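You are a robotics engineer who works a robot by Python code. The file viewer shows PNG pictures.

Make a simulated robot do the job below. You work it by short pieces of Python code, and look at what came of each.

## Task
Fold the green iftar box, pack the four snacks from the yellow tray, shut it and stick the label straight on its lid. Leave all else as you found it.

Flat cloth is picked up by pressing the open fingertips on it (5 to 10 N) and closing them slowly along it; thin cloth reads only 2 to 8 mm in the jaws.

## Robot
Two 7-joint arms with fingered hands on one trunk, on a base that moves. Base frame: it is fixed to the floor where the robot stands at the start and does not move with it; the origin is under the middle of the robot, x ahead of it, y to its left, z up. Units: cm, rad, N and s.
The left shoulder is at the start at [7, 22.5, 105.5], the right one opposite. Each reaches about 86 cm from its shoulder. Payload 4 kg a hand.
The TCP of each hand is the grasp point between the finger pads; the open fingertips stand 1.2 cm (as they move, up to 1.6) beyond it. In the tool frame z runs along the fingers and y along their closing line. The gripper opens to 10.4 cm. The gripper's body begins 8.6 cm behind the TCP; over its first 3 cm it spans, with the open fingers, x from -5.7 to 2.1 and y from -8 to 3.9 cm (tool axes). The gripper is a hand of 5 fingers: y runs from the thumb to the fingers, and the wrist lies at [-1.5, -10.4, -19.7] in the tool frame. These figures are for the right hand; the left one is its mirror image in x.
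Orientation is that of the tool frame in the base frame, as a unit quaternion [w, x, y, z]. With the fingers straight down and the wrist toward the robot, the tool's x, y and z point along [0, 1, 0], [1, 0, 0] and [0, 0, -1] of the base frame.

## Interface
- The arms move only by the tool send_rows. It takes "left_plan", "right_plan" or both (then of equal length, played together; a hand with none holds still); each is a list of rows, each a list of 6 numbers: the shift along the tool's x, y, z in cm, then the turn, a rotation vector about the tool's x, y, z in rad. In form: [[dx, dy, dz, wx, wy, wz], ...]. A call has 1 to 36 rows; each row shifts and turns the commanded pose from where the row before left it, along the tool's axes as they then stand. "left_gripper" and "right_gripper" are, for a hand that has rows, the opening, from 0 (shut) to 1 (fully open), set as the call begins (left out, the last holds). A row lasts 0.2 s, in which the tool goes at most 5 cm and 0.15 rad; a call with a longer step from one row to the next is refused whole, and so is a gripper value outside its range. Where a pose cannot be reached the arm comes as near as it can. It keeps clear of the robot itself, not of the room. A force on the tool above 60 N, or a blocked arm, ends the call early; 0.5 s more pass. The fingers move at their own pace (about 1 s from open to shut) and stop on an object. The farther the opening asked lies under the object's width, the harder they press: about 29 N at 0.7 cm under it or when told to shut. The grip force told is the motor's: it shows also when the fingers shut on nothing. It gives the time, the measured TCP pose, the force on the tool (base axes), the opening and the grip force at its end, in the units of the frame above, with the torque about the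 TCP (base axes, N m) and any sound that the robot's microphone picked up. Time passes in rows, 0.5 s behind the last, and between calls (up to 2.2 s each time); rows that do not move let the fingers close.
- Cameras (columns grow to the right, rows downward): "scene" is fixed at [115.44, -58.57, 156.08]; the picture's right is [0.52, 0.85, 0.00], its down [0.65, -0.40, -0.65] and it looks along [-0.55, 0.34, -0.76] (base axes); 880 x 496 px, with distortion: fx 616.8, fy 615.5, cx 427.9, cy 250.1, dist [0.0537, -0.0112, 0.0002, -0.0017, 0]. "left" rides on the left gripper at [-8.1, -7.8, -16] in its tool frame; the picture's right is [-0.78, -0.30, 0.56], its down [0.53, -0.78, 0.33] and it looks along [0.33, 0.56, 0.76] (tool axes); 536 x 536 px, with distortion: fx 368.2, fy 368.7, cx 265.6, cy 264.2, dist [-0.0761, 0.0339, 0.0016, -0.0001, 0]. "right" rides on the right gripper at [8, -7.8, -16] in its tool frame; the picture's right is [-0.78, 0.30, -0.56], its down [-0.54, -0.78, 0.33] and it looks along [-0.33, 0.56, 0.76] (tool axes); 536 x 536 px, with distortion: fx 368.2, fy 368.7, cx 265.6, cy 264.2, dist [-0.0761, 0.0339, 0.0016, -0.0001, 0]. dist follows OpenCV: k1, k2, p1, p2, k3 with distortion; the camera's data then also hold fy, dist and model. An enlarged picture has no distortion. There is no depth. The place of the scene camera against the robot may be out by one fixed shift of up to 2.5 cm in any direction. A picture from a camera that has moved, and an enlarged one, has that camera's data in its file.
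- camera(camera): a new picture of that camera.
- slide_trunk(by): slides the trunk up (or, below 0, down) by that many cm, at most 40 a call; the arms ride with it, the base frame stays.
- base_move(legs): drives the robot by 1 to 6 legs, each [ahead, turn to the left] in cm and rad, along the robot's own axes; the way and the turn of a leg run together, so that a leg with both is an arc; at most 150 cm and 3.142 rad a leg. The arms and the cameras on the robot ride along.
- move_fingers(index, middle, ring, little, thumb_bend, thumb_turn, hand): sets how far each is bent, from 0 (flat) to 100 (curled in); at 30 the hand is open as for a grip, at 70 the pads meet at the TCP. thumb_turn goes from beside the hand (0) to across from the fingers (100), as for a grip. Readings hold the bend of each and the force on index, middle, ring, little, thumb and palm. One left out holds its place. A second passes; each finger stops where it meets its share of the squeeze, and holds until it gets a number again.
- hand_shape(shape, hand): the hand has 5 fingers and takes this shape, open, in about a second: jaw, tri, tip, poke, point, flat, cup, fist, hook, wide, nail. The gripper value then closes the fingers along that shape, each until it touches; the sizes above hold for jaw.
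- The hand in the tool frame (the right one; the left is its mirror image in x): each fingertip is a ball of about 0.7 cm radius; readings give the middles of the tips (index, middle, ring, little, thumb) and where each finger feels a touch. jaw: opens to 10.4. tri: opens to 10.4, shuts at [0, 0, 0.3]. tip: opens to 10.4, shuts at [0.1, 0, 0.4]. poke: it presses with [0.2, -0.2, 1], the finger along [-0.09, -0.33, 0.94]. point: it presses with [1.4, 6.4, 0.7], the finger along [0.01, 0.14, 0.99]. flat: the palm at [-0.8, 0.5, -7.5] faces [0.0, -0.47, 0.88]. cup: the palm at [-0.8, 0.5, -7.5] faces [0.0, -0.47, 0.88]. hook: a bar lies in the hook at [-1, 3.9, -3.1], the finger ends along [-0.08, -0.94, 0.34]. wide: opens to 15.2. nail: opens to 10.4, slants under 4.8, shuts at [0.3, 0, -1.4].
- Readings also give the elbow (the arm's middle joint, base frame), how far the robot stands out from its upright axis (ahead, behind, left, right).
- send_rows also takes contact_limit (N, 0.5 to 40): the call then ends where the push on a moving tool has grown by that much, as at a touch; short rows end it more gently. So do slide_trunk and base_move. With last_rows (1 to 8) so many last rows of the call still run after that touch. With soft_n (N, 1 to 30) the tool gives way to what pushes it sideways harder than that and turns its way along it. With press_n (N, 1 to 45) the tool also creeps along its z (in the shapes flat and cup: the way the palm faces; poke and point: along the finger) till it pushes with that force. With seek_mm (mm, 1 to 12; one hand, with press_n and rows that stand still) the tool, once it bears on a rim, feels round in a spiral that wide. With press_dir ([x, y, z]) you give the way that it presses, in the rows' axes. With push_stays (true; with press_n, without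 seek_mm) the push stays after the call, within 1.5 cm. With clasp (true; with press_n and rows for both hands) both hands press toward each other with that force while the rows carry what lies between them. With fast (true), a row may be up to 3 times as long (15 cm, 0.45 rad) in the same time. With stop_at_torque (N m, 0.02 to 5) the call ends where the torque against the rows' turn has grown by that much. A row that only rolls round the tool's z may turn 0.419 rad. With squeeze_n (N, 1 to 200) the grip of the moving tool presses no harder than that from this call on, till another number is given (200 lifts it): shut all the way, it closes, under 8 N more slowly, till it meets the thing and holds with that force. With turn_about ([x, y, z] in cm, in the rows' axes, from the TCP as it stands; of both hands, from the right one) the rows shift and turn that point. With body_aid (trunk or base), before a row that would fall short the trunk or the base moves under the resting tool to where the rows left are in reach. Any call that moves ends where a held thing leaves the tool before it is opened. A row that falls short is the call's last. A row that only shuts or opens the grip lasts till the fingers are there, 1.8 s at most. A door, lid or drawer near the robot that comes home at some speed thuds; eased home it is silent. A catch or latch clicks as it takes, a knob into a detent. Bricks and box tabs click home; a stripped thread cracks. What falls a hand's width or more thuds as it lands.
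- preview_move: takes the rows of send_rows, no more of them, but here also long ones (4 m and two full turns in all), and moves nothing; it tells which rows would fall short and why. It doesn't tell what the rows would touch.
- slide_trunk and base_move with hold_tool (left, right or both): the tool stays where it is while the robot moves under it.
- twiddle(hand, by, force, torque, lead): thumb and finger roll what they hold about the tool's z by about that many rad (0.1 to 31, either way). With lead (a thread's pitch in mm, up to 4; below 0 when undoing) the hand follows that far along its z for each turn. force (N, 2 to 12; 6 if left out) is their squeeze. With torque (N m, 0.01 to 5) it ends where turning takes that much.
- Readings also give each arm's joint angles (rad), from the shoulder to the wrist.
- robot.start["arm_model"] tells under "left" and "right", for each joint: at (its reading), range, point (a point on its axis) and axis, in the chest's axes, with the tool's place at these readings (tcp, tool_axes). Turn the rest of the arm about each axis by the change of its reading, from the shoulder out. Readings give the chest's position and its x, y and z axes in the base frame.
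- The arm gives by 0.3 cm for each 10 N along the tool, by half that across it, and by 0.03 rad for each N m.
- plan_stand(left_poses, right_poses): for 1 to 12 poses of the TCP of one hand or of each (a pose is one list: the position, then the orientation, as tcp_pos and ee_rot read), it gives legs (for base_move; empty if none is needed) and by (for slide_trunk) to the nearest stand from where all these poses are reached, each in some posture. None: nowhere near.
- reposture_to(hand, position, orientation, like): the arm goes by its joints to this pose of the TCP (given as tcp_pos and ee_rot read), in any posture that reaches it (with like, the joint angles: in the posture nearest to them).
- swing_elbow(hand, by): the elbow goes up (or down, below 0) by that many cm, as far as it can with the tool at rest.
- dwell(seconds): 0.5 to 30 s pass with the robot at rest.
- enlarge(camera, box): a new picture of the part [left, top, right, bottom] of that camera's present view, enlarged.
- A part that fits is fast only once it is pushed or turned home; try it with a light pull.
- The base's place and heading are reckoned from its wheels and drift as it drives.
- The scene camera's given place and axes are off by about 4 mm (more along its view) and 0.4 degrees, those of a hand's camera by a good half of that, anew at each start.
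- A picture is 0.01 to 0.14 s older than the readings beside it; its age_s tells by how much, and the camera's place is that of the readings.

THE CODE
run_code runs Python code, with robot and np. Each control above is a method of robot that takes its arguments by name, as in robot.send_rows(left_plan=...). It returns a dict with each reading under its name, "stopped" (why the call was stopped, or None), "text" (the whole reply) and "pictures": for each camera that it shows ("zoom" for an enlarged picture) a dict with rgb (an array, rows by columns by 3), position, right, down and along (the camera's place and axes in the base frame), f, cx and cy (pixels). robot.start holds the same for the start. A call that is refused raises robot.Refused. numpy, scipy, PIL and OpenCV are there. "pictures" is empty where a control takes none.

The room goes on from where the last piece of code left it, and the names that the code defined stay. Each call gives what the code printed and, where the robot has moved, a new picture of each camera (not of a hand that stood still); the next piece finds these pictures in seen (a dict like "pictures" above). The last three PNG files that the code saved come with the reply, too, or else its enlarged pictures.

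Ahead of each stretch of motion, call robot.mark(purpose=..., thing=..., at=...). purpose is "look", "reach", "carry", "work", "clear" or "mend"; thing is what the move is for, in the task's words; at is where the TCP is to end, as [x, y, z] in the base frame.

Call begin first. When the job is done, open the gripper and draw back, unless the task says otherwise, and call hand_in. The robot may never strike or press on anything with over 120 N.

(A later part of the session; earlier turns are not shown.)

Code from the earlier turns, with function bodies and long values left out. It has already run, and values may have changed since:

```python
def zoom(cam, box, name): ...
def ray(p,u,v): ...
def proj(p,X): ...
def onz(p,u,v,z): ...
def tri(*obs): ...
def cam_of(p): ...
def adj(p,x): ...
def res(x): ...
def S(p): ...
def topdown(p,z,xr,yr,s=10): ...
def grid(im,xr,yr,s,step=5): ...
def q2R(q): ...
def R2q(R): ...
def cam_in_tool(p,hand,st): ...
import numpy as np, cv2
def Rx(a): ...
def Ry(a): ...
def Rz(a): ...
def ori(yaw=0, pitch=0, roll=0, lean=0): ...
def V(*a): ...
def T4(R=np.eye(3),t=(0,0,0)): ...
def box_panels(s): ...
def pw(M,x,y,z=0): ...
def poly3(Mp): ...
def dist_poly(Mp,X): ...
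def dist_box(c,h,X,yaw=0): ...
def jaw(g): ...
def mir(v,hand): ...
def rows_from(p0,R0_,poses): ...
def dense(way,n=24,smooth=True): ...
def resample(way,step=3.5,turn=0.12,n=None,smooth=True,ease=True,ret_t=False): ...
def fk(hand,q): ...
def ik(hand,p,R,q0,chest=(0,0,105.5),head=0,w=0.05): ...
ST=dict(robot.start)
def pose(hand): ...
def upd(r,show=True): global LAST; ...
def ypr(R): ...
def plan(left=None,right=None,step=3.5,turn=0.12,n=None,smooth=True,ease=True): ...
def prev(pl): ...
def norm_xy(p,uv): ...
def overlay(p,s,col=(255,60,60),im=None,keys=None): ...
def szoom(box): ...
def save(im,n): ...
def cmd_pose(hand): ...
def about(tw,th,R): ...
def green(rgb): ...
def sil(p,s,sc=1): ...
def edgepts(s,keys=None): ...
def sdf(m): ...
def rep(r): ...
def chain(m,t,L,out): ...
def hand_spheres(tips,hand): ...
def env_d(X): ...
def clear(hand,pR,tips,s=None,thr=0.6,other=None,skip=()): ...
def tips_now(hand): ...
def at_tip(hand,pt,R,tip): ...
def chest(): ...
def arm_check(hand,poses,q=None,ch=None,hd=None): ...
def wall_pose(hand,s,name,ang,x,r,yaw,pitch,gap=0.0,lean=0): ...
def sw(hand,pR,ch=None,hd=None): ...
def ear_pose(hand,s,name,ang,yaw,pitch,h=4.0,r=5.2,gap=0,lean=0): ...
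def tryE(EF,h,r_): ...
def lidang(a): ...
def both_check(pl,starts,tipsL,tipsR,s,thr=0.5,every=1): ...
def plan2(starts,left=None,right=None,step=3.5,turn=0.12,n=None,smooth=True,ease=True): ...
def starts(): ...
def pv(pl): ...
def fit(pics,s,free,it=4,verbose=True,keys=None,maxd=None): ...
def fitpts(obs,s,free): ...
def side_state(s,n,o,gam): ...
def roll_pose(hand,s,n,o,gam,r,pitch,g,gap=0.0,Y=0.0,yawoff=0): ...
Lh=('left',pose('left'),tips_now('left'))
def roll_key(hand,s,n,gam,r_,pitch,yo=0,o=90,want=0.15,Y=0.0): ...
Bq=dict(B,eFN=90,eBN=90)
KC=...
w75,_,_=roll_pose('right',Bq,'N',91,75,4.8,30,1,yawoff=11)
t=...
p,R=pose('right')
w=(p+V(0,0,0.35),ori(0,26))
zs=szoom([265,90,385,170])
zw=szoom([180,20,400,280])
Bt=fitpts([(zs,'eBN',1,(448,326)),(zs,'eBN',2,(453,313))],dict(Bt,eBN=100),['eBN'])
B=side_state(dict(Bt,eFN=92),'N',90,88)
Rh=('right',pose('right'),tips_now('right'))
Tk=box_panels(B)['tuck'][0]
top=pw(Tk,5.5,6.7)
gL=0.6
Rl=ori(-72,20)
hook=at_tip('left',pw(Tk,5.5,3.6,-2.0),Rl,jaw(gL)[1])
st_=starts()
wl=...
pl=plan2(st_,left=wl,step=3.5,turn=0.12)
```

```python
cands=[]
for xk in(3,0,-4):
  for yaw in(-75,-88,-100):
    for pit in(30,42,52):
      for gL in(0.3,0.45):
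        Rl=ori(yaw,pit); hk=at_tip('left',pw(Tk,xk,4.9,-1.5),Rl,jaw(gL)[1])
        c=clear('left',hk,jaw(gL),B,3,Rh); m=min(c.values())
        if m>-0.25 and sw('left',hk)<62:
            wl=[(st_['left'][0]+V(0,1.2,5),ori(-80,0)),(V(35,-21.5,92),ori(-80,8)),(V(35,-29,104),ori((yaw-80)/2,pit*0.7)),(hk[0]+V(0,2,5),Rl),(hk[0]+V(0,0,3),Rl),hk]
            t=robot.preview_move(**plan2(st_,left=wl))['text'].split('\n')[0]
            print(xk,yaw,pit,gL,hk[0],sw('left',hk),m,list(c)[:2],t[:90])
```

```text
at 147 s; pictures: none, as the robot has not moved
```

```python
for xk in(3,-2):
  for yaw in(-78,-92):
    for pit in(30,45):
      for gL in(0.3,):
        Rl=ori(yaw,pit); hk=at_tip('left',pw(Tk,xk,5.2,-1.7),Rl,jaw(gL)[1])
        c=clear('left',hk,jaw(gL),B,0.5,Rh)
        wl=[(st_['left'][0]+V(0,1.2,5),ori(-80,0)),(V(35,-21.5,92),ori(-80,8)),(V(35,-29,104),ori((yaw-80)/2,pit*0.7)),(hk[0]+V(0,2,5),Rl),(hk[0]+V(0,0,3),Rl),hk]
        t=robot.preview_move(**plan2(st_,left=wl))['text'].split('\n')[0]
        print(xk,yaw,pit,gL,hk[0],sw('left',hk),dict(list(c.items())[:3]),t[:130])
```

```text
3 -78 30 0.3 [ 31.03 -44.22 103.33] 61.5 {'little_tip/tuck': -0.4, 'little/tuck': -0.1, 'ring/tuck': 0.1} left hand would fall short: row 13, 14, 15 (row 13: the arm would meet the robot's body; short by 1.1 cm and 0.017 rad; no clear p
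3 -78 45 0.3 [ 31.08 -44.49 102.8 ] 60.3 {'thumb_tip/tuck': -0.8, 'ring/tuck': -0.4, 'thumb/tuck': -0.1} left hand would fall short: row 14, 15 (row 14: the arm would meet the robot's body; short by 1.4 cm and 0.017 rad; no clear postu
3 -92 30 0.3 [ 31.53 -43.9  103.33] 64.5 {'little_tip/tuck': -0.6, 'little/tuck': -0.4, 'index/tuck': 0.4} left hand would fall short: row 13, 14, 15 (row 13: the arm would meet the robot's body; short by 3.3 cm and 0.035 rad; no clear p
3 -92 45 0.3 [ 31.52 -44.18 102.8 ] 63.7 {'little_tip/tuck': -0.8, 'thumb_tip/tuck': -0.4, 'little/tuck': -0.4} left hand would fall short: row 13, 14, 15 (row 13: the arm would meet the robot's body; short by 0.7 cm and 0.017 rad; no clear p
-2 -78 30 0.3 [ 36.   -44.69 103.33] 65.0 {'little_tip/tuck': -0.4, 'little/tuck': -0.1, 'ring/tuck': 0.1} left hand would fall short: row 13, 14, 15 (row 13: the arm would meet the robot's body; short by 3.3 cm and 0.035 rad; no clear p
-2 -78 45 0.3 [ 36.06 -44.96 102.8 ] 63.9 {'thumb_tip/tuck': -0.8, 'ring/tuck': -0.4, 'thumb/tuck': -0.1} left hand would fall short: row 13, 14, 15 (row 13: the arm would meet the robot's body; short by 1.0 cm and 0.017 rad; no clear p
-2 -92 30 0.3 [ 36.5  -44.38 103.33] 68.3 {'little_tip/tuck': -0.6, 'little/tuck': -0.4, 'index/tuck': 0.4} left hand would fall short: row 12, 13, 14, 15 (row 12: the arm would meet the robot's body; short by 2.0 cm and 0.017 rad; no cle
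-2 -92 45 0.3 [ 36.49 -44.65 102.8 ] 67.5 {'little_tip/tuck': -0.8, 'thumb_tip/tuck': -0.4, 'little/tuck': -0.4} left hand would fall short: row 13, 14, 15 (row 13: the arm would meet the robot's body; short by 3.3 cm and 0.052 rad; no clear p
at 147 s; pictures: scene
```

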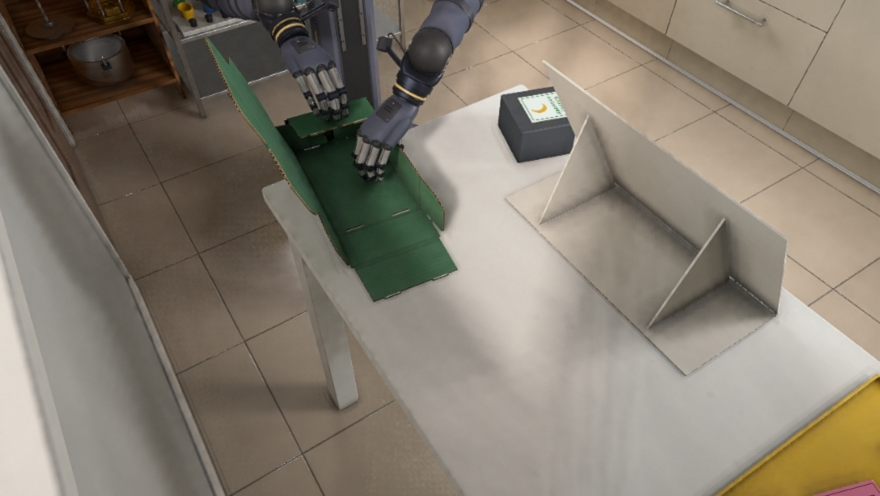

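```python
robot.mark(purpose='mend',thing='green iftar box',at=list(map(float,pose('left')[0])))
r=upd(robot.base_move(legs=[[0,-0.27]],hold_tool='both')); print(r['robot x, y, heading'],r['chest position'])
st_=starts(); Rh=('right',pose('right'),tips_now('right'))
for xk,yaw,pit,gL,rr in[(3,-90,20,0.5,3.6),(3,-90,12,0.5,3.6),(3,-85,15,0.55,3.4),(5,-92,15,0.5,3.5)]:
    Rl=ori(yaw,pit); hk=at_tip('left',pw(Tk,xk,rr,-2.2),Rl,jaw(gL)[1])
    c=clear('left',hk,jaw(gL),B,0.8,Rh)
    wl=[(st_['left'][0]+V(0,1.2,5),ori(-80,0)),(V(35,-23,93),ori(-82,5)),(V(34,-31,106),ori((yaw-80)/2,pit*0.7)),(hk[0]+V(0,1.5,8),Rl),(hk[0]+V(0,-0.8,4),Rl),hk]
    t=robot.preview_move(**plan2(st_,left=wl))['text'].split('\n')[0]
    print(xk,yaw,pit,gL,hk[0],sw('left',hk),dict(list(c.items())[:3]),t[:130])
```

```text
t 150.7 stopped: None
  left [36.72, -23.06, 79.26] ypl [-80.3   1.3  -1.4] F [-3.7, -3.2, 16.7] w 6.53 ff [2.1, 15.3, 0.1, 0.0, 0.1, 0.0] elb [26.21, 16.46, 105.47] q [1.119, 0.199, -1.508, 1.164, 1.332, -0.717, -0.215]
  right [26.85, -26.66, 86.32] ypl [ 1.1 26.7  0.2] F [-2.9, -2.1, 2.7] w 4.81 ff [2.8, 0.0, 0.1, 0.1, 2.3, 0.0] elb [-19.62, -29.89, 87.46] q [-0.136, 0.223, -0.204, 2.211, 0.164, -0.915, 0.051]
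  >> left_touch: [[-0.98, 4.3, 1.17], [1.39, 3.97, 1.1], -, -, -] | right_touch: [[0.88, 3.1, 1.14], -, -, -, [-0.2, -2.83, 0.54]]
[-16.21, -0.32, -0.266] [-16.62, -0.12, 119.61]
3 -90 20 0.5 [ 31.45 -42.82 101.69] 59.1 {'little/tuck': -0.6, 'little_tip/tuck': -0.1, 'index/tuck': 0.1} every row is in reach
3 -90 12 0.5 [ 31.45 -42.75 102.14] 60.7 {'little/tuck': -0.2, 'little_tip/tuck': 0.1, 'index/tuck': 0.6} every row is in reach
3 -85 15 0.55 [ 31.15 -42.56 101.71] 58.9 {'little/tuck': -0.7, 'little_tip/tuck': -0.2, 'index/tuck': 0.3} every row is in reach
5 -92 15 0.5 [ 29.58 -42.51 101.88] 59.1 {'little/tuck': -0.4, 'little_tip/tuck': 0.2, 'index/tuck': 0.2} every row is in reach
at 151 s; pictures: scene, right, left
```

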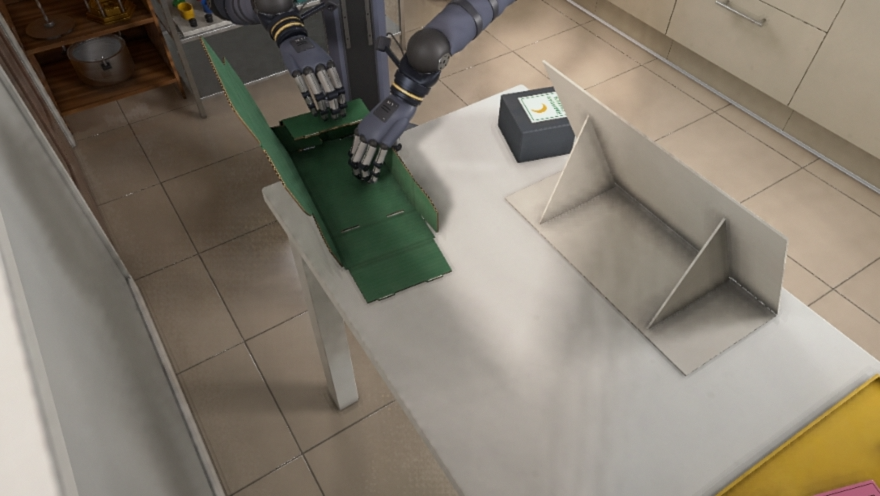

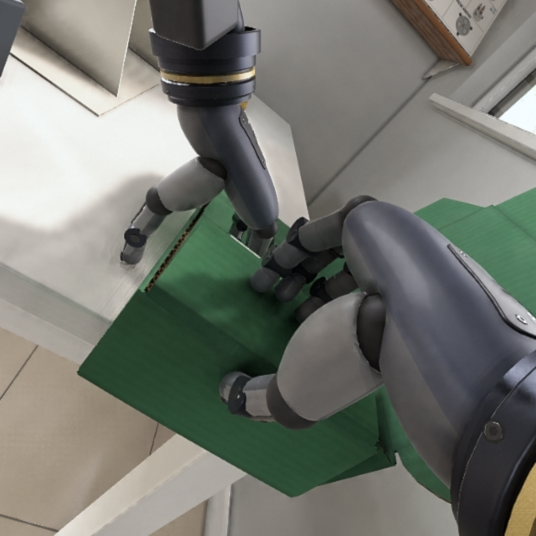

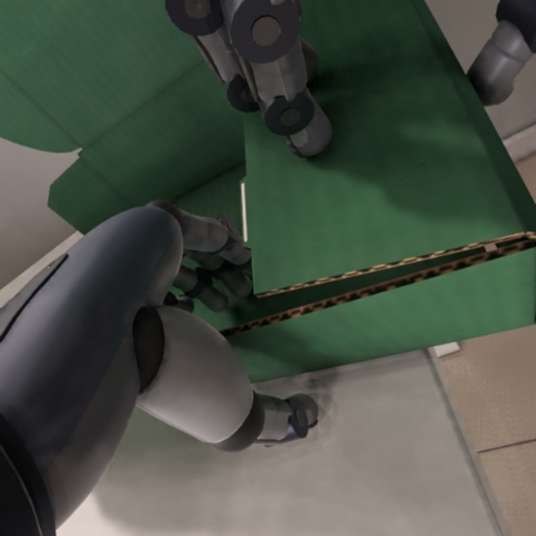

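```python
zw=szoom([180,20,480,310]); B=fit([zw],B,['x','y','yaw'],keys=['oP','iP','tP']); B=fit([zw],B,['back'],keys=['lid','tuck','dN','dP']); B=fit([zw],dict(B,front=92),['front','eFP'],keys=['front','eFP'])
def drawtips(p,im):
    for h in('left','right'):
        P,R=pose(h)
        for u in proj(p,np.array(ST[h+'_fingertips'])@R.T+P): cv2.circle(im,tuple(np.int32(np.round(u))),2,(0,255,255),-1)
    return im
zs=szoom([270,70,450,200]); save(drawtips(zs,overlay(zs,B,keys=['base','front','back','oN','iN'])),'ov')
lp=robot.enlarge(camera='left',box=[200,120,536,456])['pictures']['zoom']
im=overlay(lp,dict(B,front=90),keys=['front','iN','base']); im=overlay(lp,dict(B,front=94),col=(60,120,255),im=im,keys=['front']); save(im,'ov2')
```

```text
{'x': 37.06, 'y': -29.12, 'yaw': -5.62} median err px 0.43 n 57
{'back': 73.88} median err px 0.59 n 114
{'front': 94.26, 'eFP': -5.98} median err px 0.59 n 52
at 151 s; pictures: ov.png, ov2.png
```

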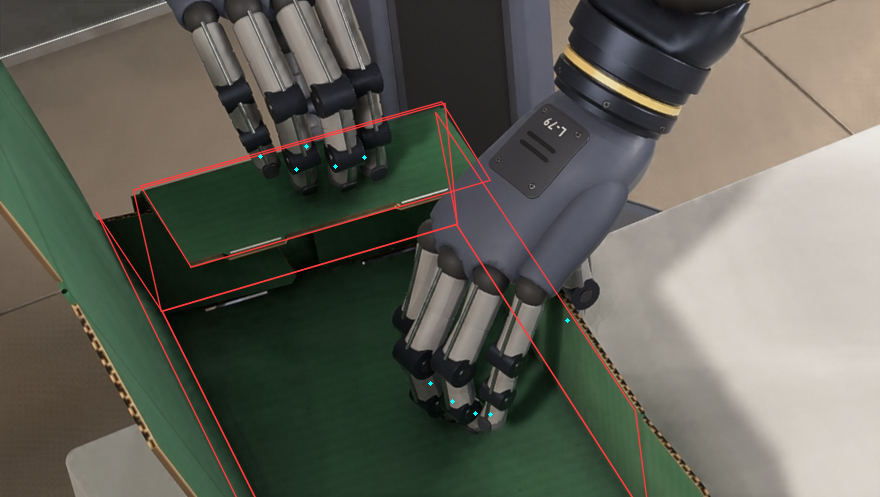

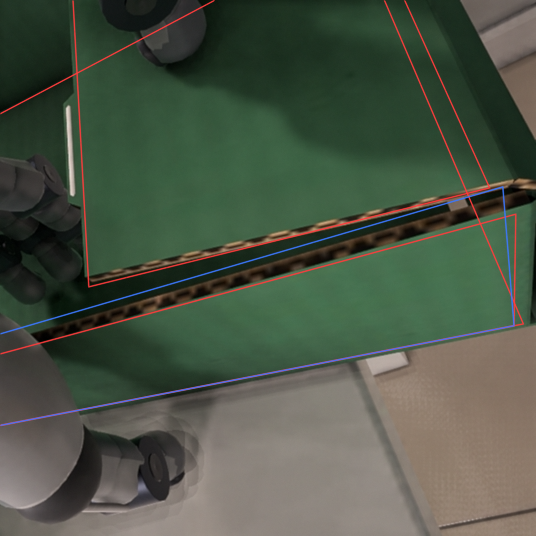

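```python
B['front']=92
Tk=box_panels(B)['tuck'][0]; gL=0.6; Rl=ori(-91,12)
hk=at_tip('left',pw(Tk,3.5,3.8,-2.8),Rl,jaw(gL)[1]); print(hk[0],sw('left',hk),clear('left',hk,jaw(gL),B,0.8,Rh))
st_=starts()
wl=[(st_['left'][0]+V(0,1.0,5),ori(-80,0)),(V(35.5,-23,93),ori(-82,4)),(V(34,-32,107),ori(-86,9)),(hk[0]+V(0,0.8,7.5),Rl),(hk[0]+V(0,-0.8,3.5),Rl),hk]
pl=plan2(st_,left=wl,step=3.2); both_check(pl,st_,jaw(gL),Rh[2],B,0.6)
if pv(pl):
    robot.mark(purpose='mend',thing='green iftar box',at=list(map(float,hk[0])))
    r=upd(robot.send_rows(**pl))
    zw=szoom([180,10,480,310]); B=fit([zw],B,['x','y','yaw'],keys=['oP','iP','tP']); B=fit([zw],B,['back'],keys=['lid','tuck','dN','dP']); B=fit([zw],dict(B,front=88),['front'],keys=['front','eFP'])
    save(drawtips(zw,overlay(zw,B)),'ov')
```

```text
[ 30.71 -43.41 102.14] 61.0 {'little/tuck': 0.2, 'little_tip/tuck': 0.7}
1 L {'index_tip/base': 0.1, 'middle_tip/base': 0.1, 'index_tip/table': 0.4, 'middle_tip/table': 0.4} R {}
18 L {'little/tuck': 0.2} R {}
preview: every row is in reach
t 154.8 stopped: None
  left [31.16, -43.19, 102.44] ypl [-90.8  13.2  -0.6] F [0.4, -0.8, 0.7] w 6.31 ff [0.0, 0.0, 0.0, 0.4, 0.0, 0.1] elb [23.55, 0.98, 118.59] q [1.531, -0.269, -1.499, 0.799, 1.772, -0.764, -0.361]
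  right [27.21, -26.35, 86.27] ypl [ 0.9 26.5  0.4] F [-0.1, 0.6, 3.3] w 4.71 ff [1.9, 0.1, 0.0, 0.0, 0.7, 0.1] elb [-19.83, -29.79, 87.28] q [-0.138, 0.222, -0.202, 2.215, 0.166, -0.916, 0.051]
  >> left_touch: [-, -, -, [4.58, 3.01, -3.31], -] | right_touch: [[1.05, 3.12, 1.26], -, -, -, [-0.11, -2.48, 0.6]]
{'x': 37.5, 'y': -29.08, 'yaw': -5.47} median err px 0.37 n 55
{'back': 75.21} median err px 0.73 n 124
{'front': 86.34} median err px 0.72 n 63
at 155 s; pictures: scene, left, ov.png
```

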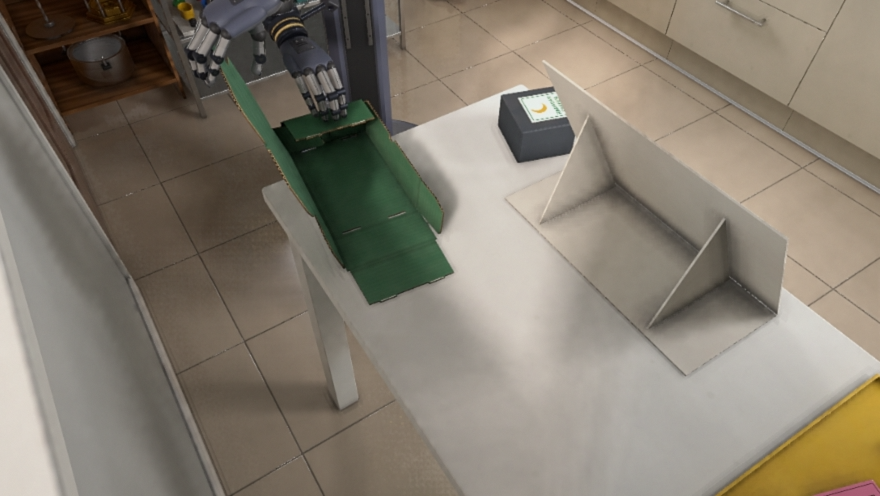

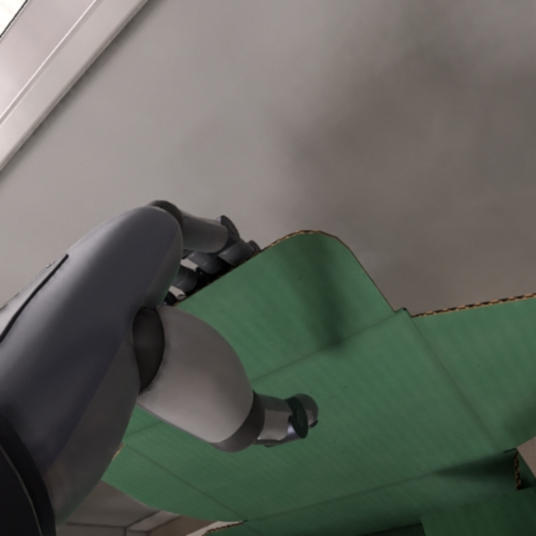

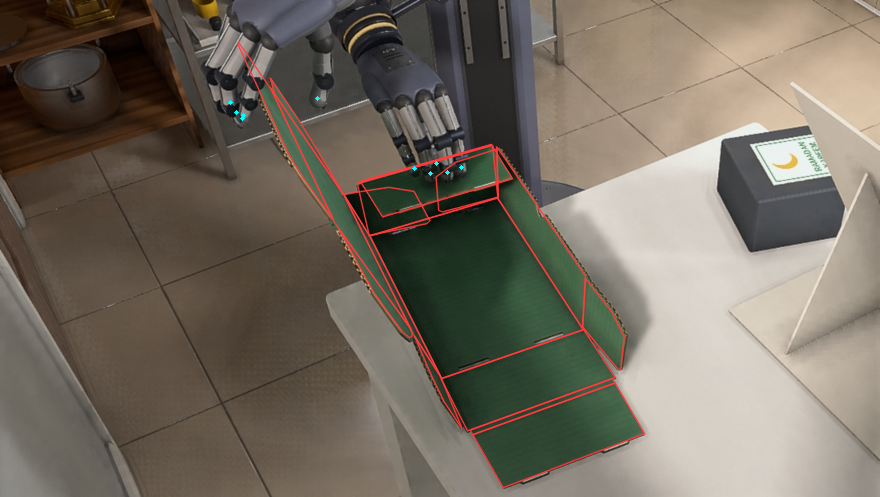

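```python
p,R=cmd_pose('left'); ey=Rz(B['yaw'])@V(0,1,0)
w=[(p+ey*4.5+V(0,0,0.9),R),(p+ey*9.3+V(0,0,1.2),ori(-91,8))]
robot.mark(purpose='mend',thing='green iftar box',at=list(map(float,w[-1][0])))
r=upd(robot.send_rows(**plan2(starts(),left=w,step=1.3)))
zw=szoom([180,10,480,310]); B=fit([zw],B,['x','y','yaw'],keys=['oP','iP','tP']); B=fit([zw],dict(B,back=88,lid=4,eBN=95),['back','lid'],keys=['lid','tuck','dN','dP','eBP']); B=fit([zw],B,['front'],keys=['front','eFP'])
save(overlay(zw,B),'ov'); save(szoom([265,90,385,170])['rgb'],'z'); save(robot.camera(camera='right')['pictures']['right']['rgb'],'r')
```

```text
t 157.0 stopped: None
  left [31.79, -33.78, 103.63] ypl [-90.8   8.3   0.1] F [0.0, -0.5, -0.3] w 6.32 ff [0.0, 0.0, 0.1, 0.3, 0.0, 0.0] elb [28.03, 10.14, 121.45] q [1.613, 0.031, -1.576, 1.218, 1.74, -0.799, -0.18]
  right [27.25, -26.33, 86.24] ypl [ 0.9 26.6  0.4] F [-0.7, -0.2, 1.7] w 4.67 ff [1.6, 0.0, 0.0, 0.0, 0.6, 0.0] elb [-19.8, -29.43, 87.76] q [-0.141, 0.223, -0.204, 2.206, 0.164, -0.904, 0.051]
  >> right_touch: [[1.04, 3.14, 1.22], -, -, -, [-0.05, -2.56, 0.58]]
{'x': 37.59, 'y': -29.17, 'yaw': -5.08} median err px 0.47 n 57
{'back': 92.55, 'lid': -1.8} median err px 0.74 n 79
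{'front': 85.6} median err px 0.4 n 62
at 157 s; pictures: scene, left, ov.png, z.png, r.png
```

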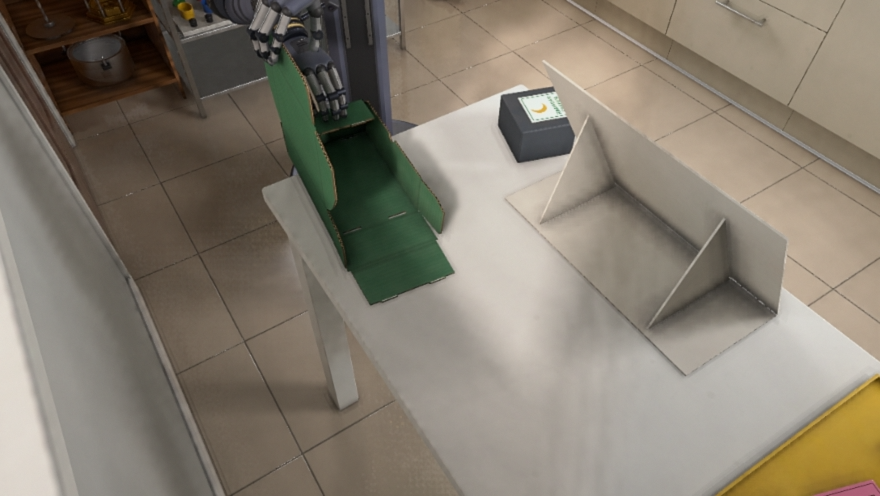

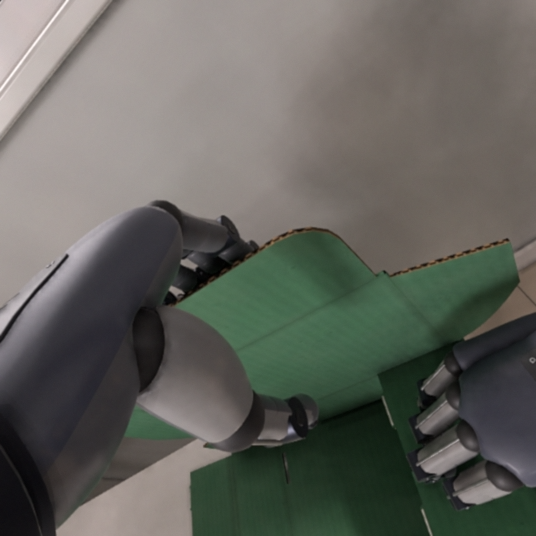

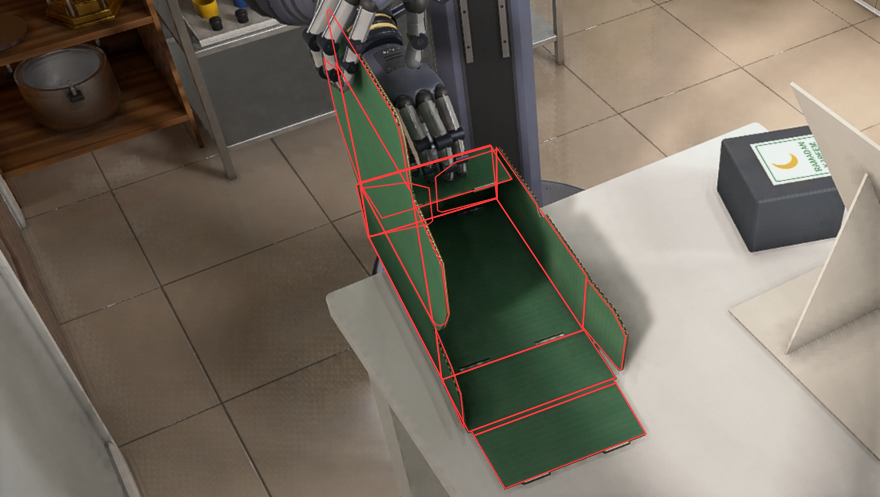

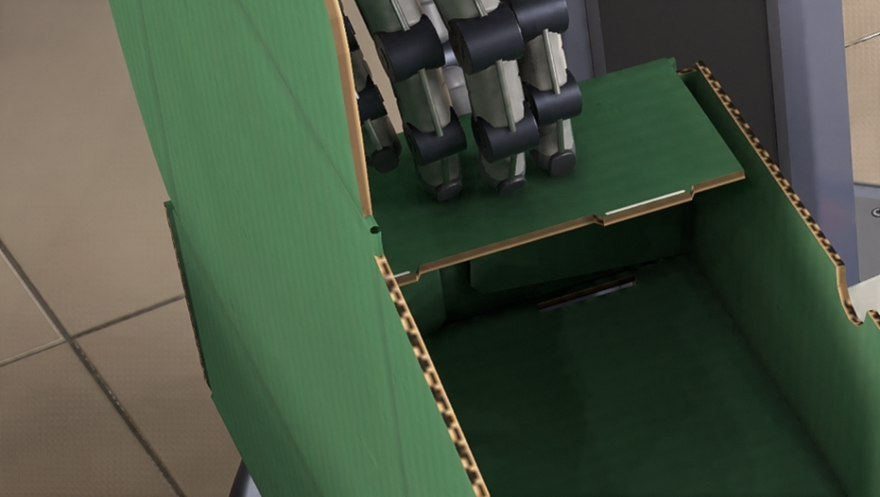

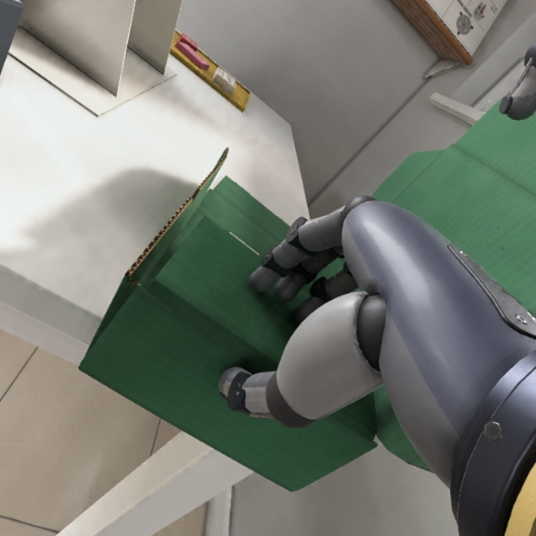

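```python
p,R=cmd_pose('left'); robot.mark(purpose='work',thing='green iftar box',at=[27,-27,82.4])
r=upd(robot.send_rows(**plan2(starts(),left=[(p-ey*1.3,R)],step=0.8,ease=False)),False)
B.update(back=89,lid=0,eBN=92,eFN=92)
KC=[roll_key('right',B,'N',gam,r_,p_,yo,Y=0.3) for gam,r_,p_,yo in[(120,4.5,20,4),(146,4.6,10,2),(166,4.6,2,0)]]
for w,t,tp,g in KC: print(round(g,2),w[0],clear('right',w,tp,t,0.5))
SHOW=['right']
for w,t,tp,g in KC[:2]:
    r=upd(robot.send_rows(**plan2(starts(),right=[w],step=0.6,turn=0.05,ease=False),right_gripper=float(g),squeeze_n=10,contact_limit=8))
    if r['stopped']: break
zw=szoom([180,10,480,310]); B=fit([zw],B,['x','y','yaw'],keys=['oP','iP','tP'])
zs=szoom([285,90,405,170]); save(zs['rgb'],'z'); save(overlay(zs,dict(t,x=B['x'],y=B['y'],yaw=B['yaw']),keys=['oN','tN','iN','base']),'ov')
save(robot.enlarge(camera='left',box=[330,330,536,536])['pictures']['zoom']['rgb'],'l')
```

```text
0.46 [ 27.45 -27.07  83.92] {'index_tip/iN': 0.1, 'thumb_tip/oN': 0.2, 'middle_tip/iN': 0.2}
0.34 [ 27.07 -26.91  82.55] {'index_tip/iN': 0.1, 'thumb_tip/oN': 0.2, 'middle_tip/iN': 0.2, 'ring_tip/iN': 0.5}
0.21 [ 26.46 -26.77  81.82] {'index_tip/iN': 0.1, 'middle_tip/iN': 0.1, 'thumb_tip/oN': 0.2, 'ring_tip/iN': 0.3}
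t 159.3 stopped: None
  right [27.49, -27.12, 83.93] ypl [-0.4 21.1 -0. ] F [-0.5, 1.2, 3.3] w 4.72 ff [0.7, 1.4, 0.0, 0.0, 1.5, 0.1] elb [-18.49, -29.45, 87.32] q [-0.098, 0.206, -0.211, 2.145, 0.141, -0.986, 0.059]
  >> right_touch: [[0.58, 2.57, 0.8], [-0.83, 2.9, 1.17], -, -, [0.05, -2.61, 0.49]]
t 160.6 stopped: None
  right [27.03, -26.99, 82.68] ypl [-3.7 10.4  0.5] F [-1.5, -0.6, 1.8] w 3.75 ff [1.9, 0.6, 0.1, 0.0, 3.4, 0.0] elb [-14.84, -30.31, 87.38] q [0.009, 0.208, -0.262, 2.114, 0.106, -1.237, 0.161]
  >> right_touch: [[0.61, 2.01, 0.78], [-1.13, 1.96, 0.64], -, -, [-0.01, -1.87, 0.49]]
{'x': 37.77, 'y': -29.17, 'yaw': -5.37} median err px 0.46 n 63
at 161 s; pictures: scene, right, left, z.png, ov.png, l.png
```

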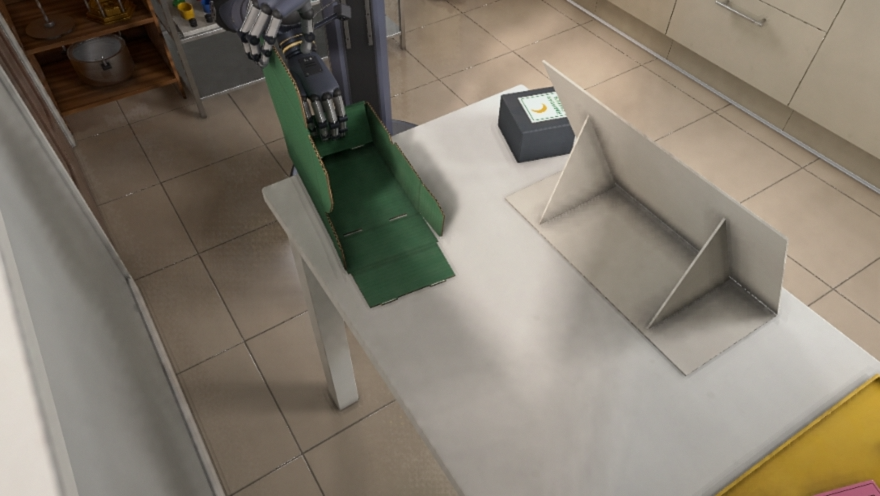

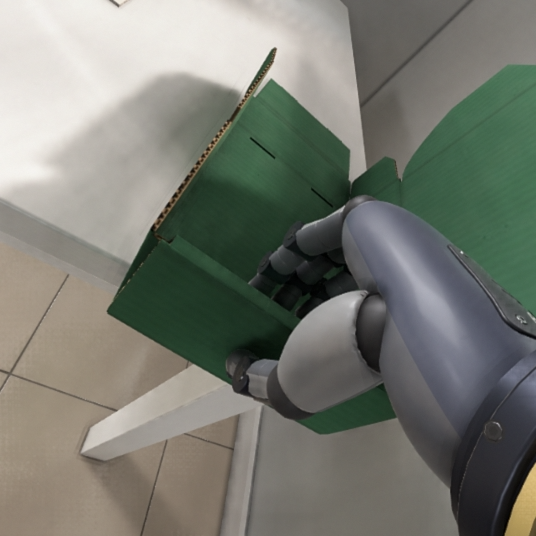

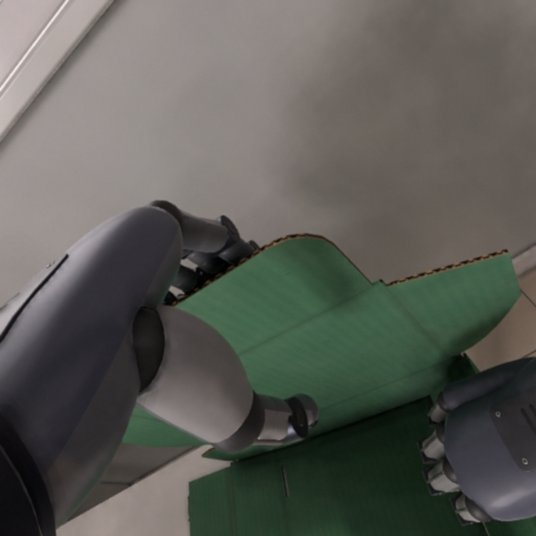

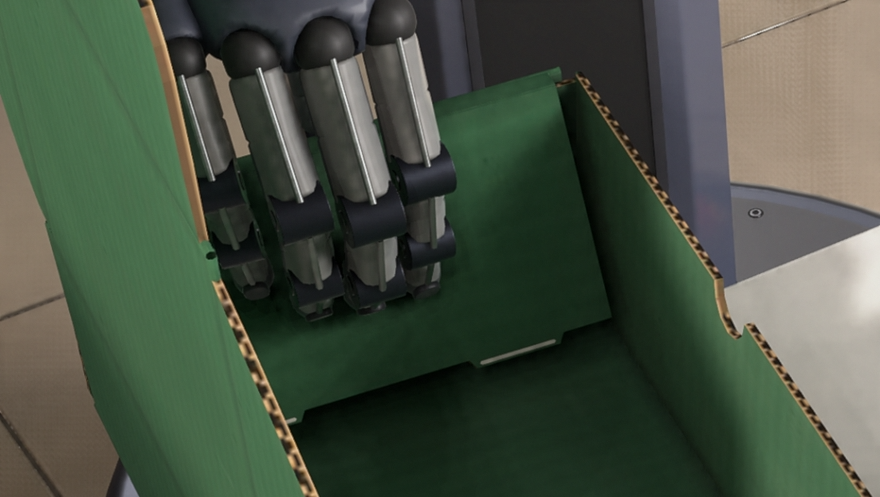

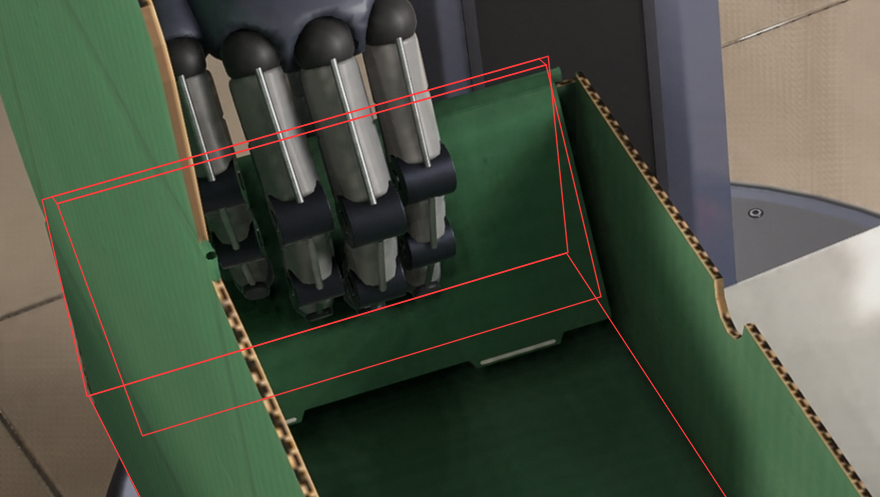

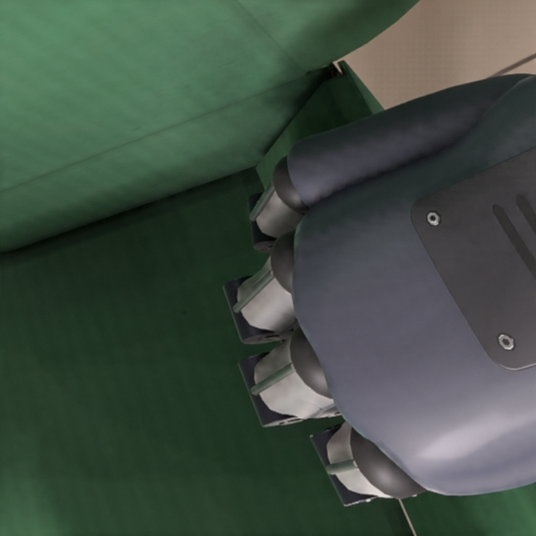

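```python
Mb=box_panels(B)['base'][0]
w1=(pw(Mb,-11.2,1.3,3.6),ori(B['yaw'],3)); w2=(pw(Mb,-11.75,1.3,3.2),ori(B['yaw'],0))
print(w1[0],w2[0],clear('right',w2,jaw(0.1),side_state(B,'N',90,180),0.5))
robot.mark(purpose='work',thing='green iftar box',at=list(map(float,w2[0])))
r=upd(robot.send_rows(**plan2(starts(),right=[w1],step=0.5,turn=0.05,ease=False),right_gripper=0.2,squeeze_n=12,contact_limit=10))
if not r['stopped']:
    pl=plan2(starts(),right=[w2],step=0.4,turn=0.04,ease=False); pl['right_plan']+=[[0]*6]*3
    r=upd(robot.send_rows(**pl,right_gripper=0.0,squeeze_n=18))
print(r['right_fingertips'],r['right_finger_force'])
zw=szoom([180,10,480,310]); B=fit([zw],B,['x','y','yaw'],keys=['oP','iP','tP'])
zs=szoom([285,90,405,170]); save(zs['rgb'],'z'); save(overlay(zs,side_state(B,'N',90,180),keys=['oN','tN','iN','base']),'ov')
```

```text
[ 26.74 -26.83  81.75] [ 26.19 -26.78  81.35] {'thumb_tip/oN': 0.1, 'index_tip/iN': 0.1, 'middle_tip/iN': 0.1, 'ring_tip/iN': 0.3, 'index_tip/eFN': 0.4, 'middle_tip/eFN': 0.4, 'little_tip/iN': 0.4, 'ring_tip/eBN': 0.5, 'thumb/oN': 0.5}
t 162.2 stopped: None
  right [26.69, -27.04, 81.96] ypl [-3.1  3.6  0.8] F [0.2, 0.9, 4.7] w 2.56 ff [4.9, 2.1, 0.0, 0.0, 6.3, 0.0] elb [-12.72, -31.09, 87.75] q [0.077, 0.201, -0.267, 2.07, 0.147, -1.377, 0.154]
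  >> right_touch: [[0.57, 1.24, 0.41], [-1.19, 1.2, 0.38], -, -, [-0.01, -1.0, 0.09]]
t 163.9 stopped: None
  right [26.4, -27.01, 81.73] ypl [-5.3  0.3 -0.3] F [3.2, -0.4, 7.0] w 2.08 ff [11.1, 5.9, 1.3, 0.0, 13.1, 0.0] elb [-11.8, -32.01, 88.1] q [0.122, 0.232, -0.323, 2.058, 0.129, -1.452, 0.239]
  >> left_mean force: [-0.27, -0.37, 0.12] | left_touch: [-, -, -, [4.61, 2.85, -4.11], -] | right_mean force: [2.65, -0.38, 7.82] | right_touch: [[0.6, 1.22, 0.38], [-1.2, 1.28, 0.68], [-2.71, 1.08, 0.2], -, [-0.07, -0.99, 0.17]]
[[0.58, 1.58, 0.26], [-1.05, 1.68, 0.29], [-2.67, 1.52, -0.01], [-4.28, 1.59, -1.2], [0.04, -1.49, 0.24]] 17.1
{'x': 35.88, 'y': -28.72, 'yaw': -4.07} median err px 0.54 n 62
at 164 s; pictures: scene, right, z.png, ov.png
```

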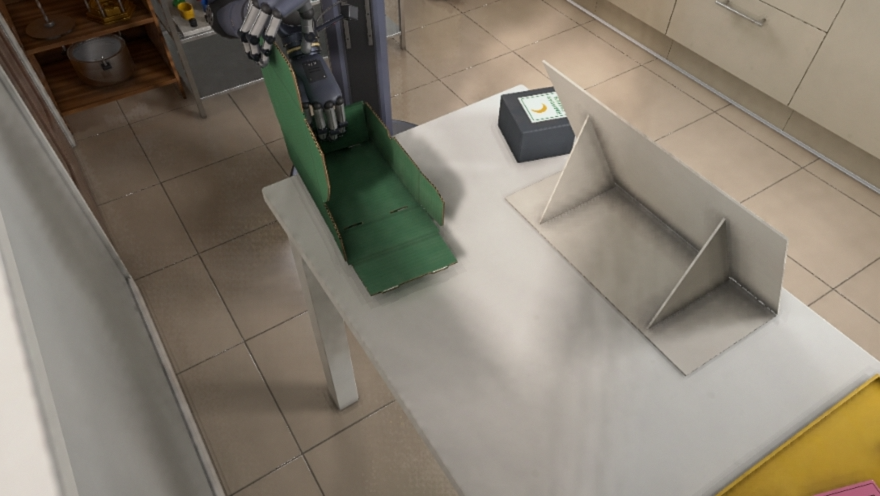

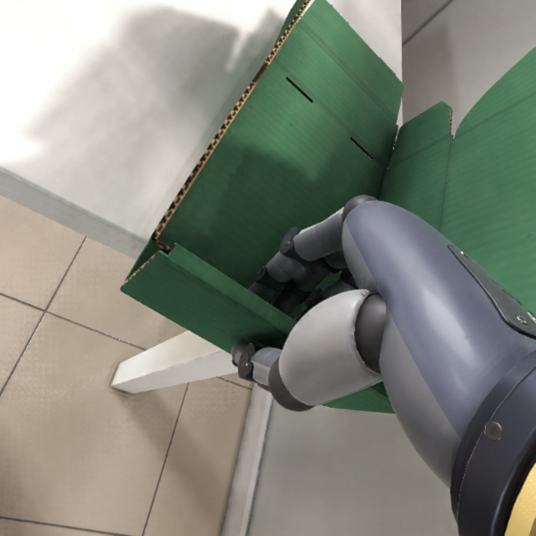

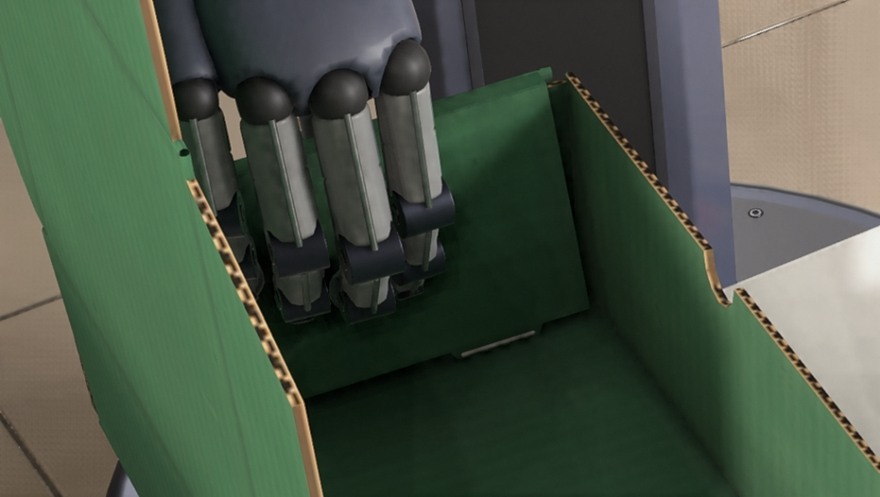

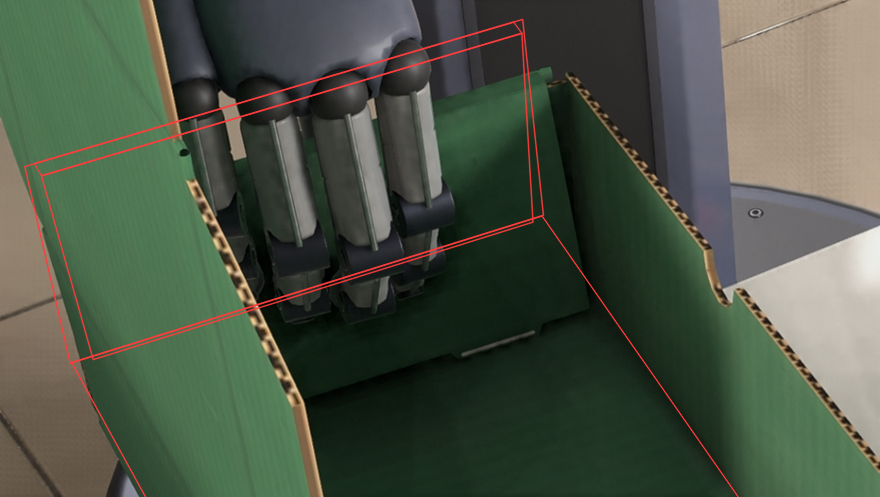

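```python
rp=seen['right']
obs=[(zs,'front',(-11.95,7.3),(568,75)),(zs,'front',(-1.1,7.3),(706,251)),(zs,'front',(1.1,7.3),(735,291)),(zs,'oN',(7.95,7.5),(549,70)),(zs,'iN',(7.65,0.1),(549,88)),(zs,'iN',(7.35,6.85),(589,310)),
 (rp,'oN',(7.95,0),(121,289)),(rp,'oN',(7.95,7.5),(159,251)),(rp,'front',(-11.95,7.3),(154,236)),(rp,'base',(11.6,5.75),(287,77)),(rp,'base',(11.6,2.55),(312,101)),(rp,'base',(11.6,-2.55),(351,138)),(rp,'base',(11.6,-5.75),(372,159))]
s0_=S(seen['scene'])
obs+=[(s0_,'iP',(7.35,6.85),(372,295)),(s0_,'iP',(-7.35,6.85),(457,263))]
Bt=fitpts(obs,dict(B,x=37.8,y=-29.1,yaw=-5.3,z=78.6,ry=-4,tN=100,iN=60,oN=92),['x','y','z','yaw','ry','rx','front','oN','tN','iN','oP'])
save(overlay(zs,Bt,keys=['oN','tN','iN','base','front']),'ov')
rz=robot.enlarge(camera='right',box=[110,200,230,320])['pictures']['zoom']; save(rz['rgb'],'r')
save(szoom([335,95,395,160])['rgb'],'z')
```

```text
{'x': 38.44, 'y': -29.24, 'z': 78.82, 'yaw': -5.11, 'ry': -5.25, 'rx': -0.53, 'front': 86.15, 'oN': 88.88, 'tN': 112.41, 'iN': 46.43, 'oP': -1.06} res [-2.  1. -0.  1.  1. -0. -2. -1. -2.  2.  1. -3. -0. -1. -1. -3. -3.  1. -1.  1.  0.  1.  0. -1.  2. -1. -2.  1. -0. -0.]
at 164 s; pictures: ov.png, r.png, z.png
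```

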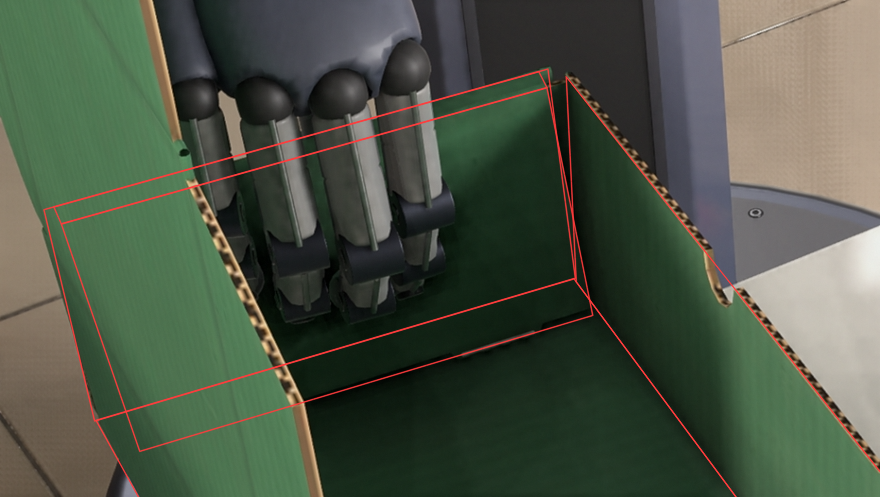

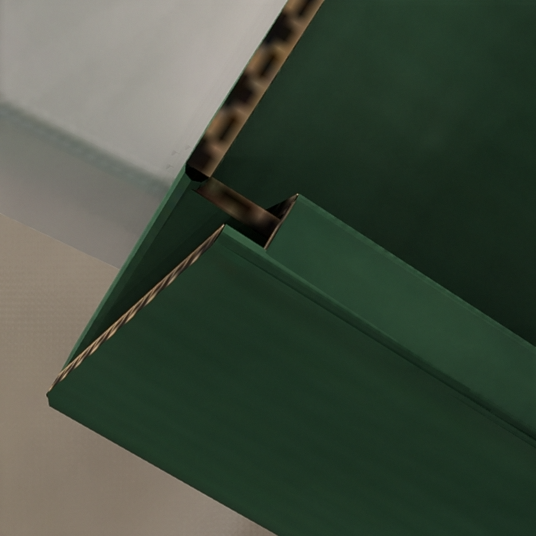

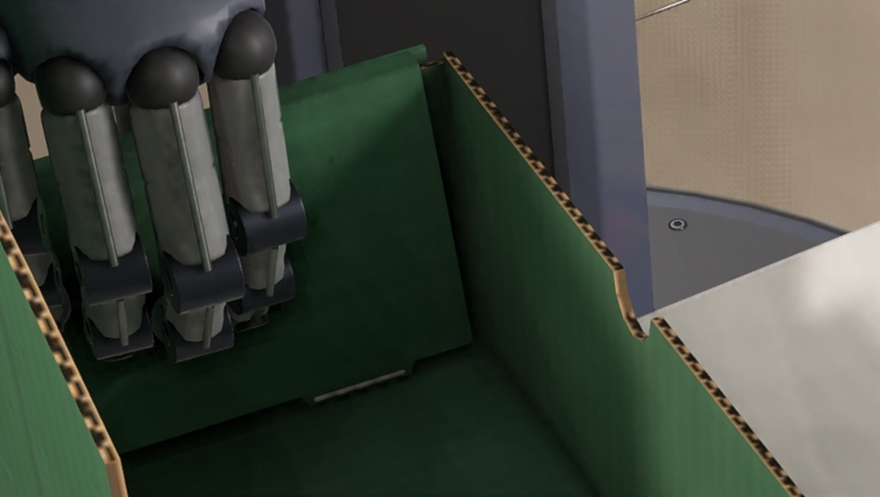

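```python
p,R=cmd_pose('right'); pm=pose('right')[0]; ex=Rz(-5)@V(1,0,0)
w=[(pm+ex*1.0+V(0,0,0.55),R),(pm+ex*7.2+V(0,0.8,0.6),ori(-3,0))]
robot.mark(purpose='mend',thing='green iftar box',at=list(map(float,w[-1][0])))
SHOW=['right']
r=upd(robot.send_rows(**plan2(starts(),right=w,step=1.3,smooth=False)))
zw=szoom([200,20,520,340]); B=fit([zw],dict(B,x=45.2,y=-29,yaw=-3.5),['x','y','yaw'],keys=['oP','iP','tP'])
Mb=box_panels(B)['base'][0]; print('tcp in box',np.linalg.inv(Mb)@np.r_[pose('right')[0],1])
B=fit([zw],B,['front'],keys=['front','eFP']); B=fit([zw],B,['back','lid'],keys=['lid','tuck','dN','dP','eBP'])
save(overlay(zw,dict(B,oN=89,tN=112,iN=46)),'ov')
```

```text
t 166.4 stopped: None
  right [33.59, -26.83, 82.42] ypl [-3.2  1.4 -0. ] F [-0.7, -1.0, 0.8] w 1.66 ff [9.6, 3.4, 1.1, 0.1, 13.7, 0.1] elb [-5.56, -33.13, 89.76] q [0.333, 0.227, -0.398, 1.831, 0.195, -1.388, 0.25]
  >> right_touch: [[0.59, 1.12, 0.53], [-0.97, 1.01, 0.41], [-2.56, 0.75, -0.03], -, [0.17, -0.78, 0.17]]
{'x': 45.03, 'y': -29.89, 'yaw': -9.37} median err px 0.5 n 54
tcp in box [-11.79   1.15   4.27   1.  ]
{'front': 87.34} median err px 0.29 n 63
{'back': 88.37, 'lid': -0.14} median err px 0.69 n 97
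at 166 s; pictures: scene, right, ov.png
```

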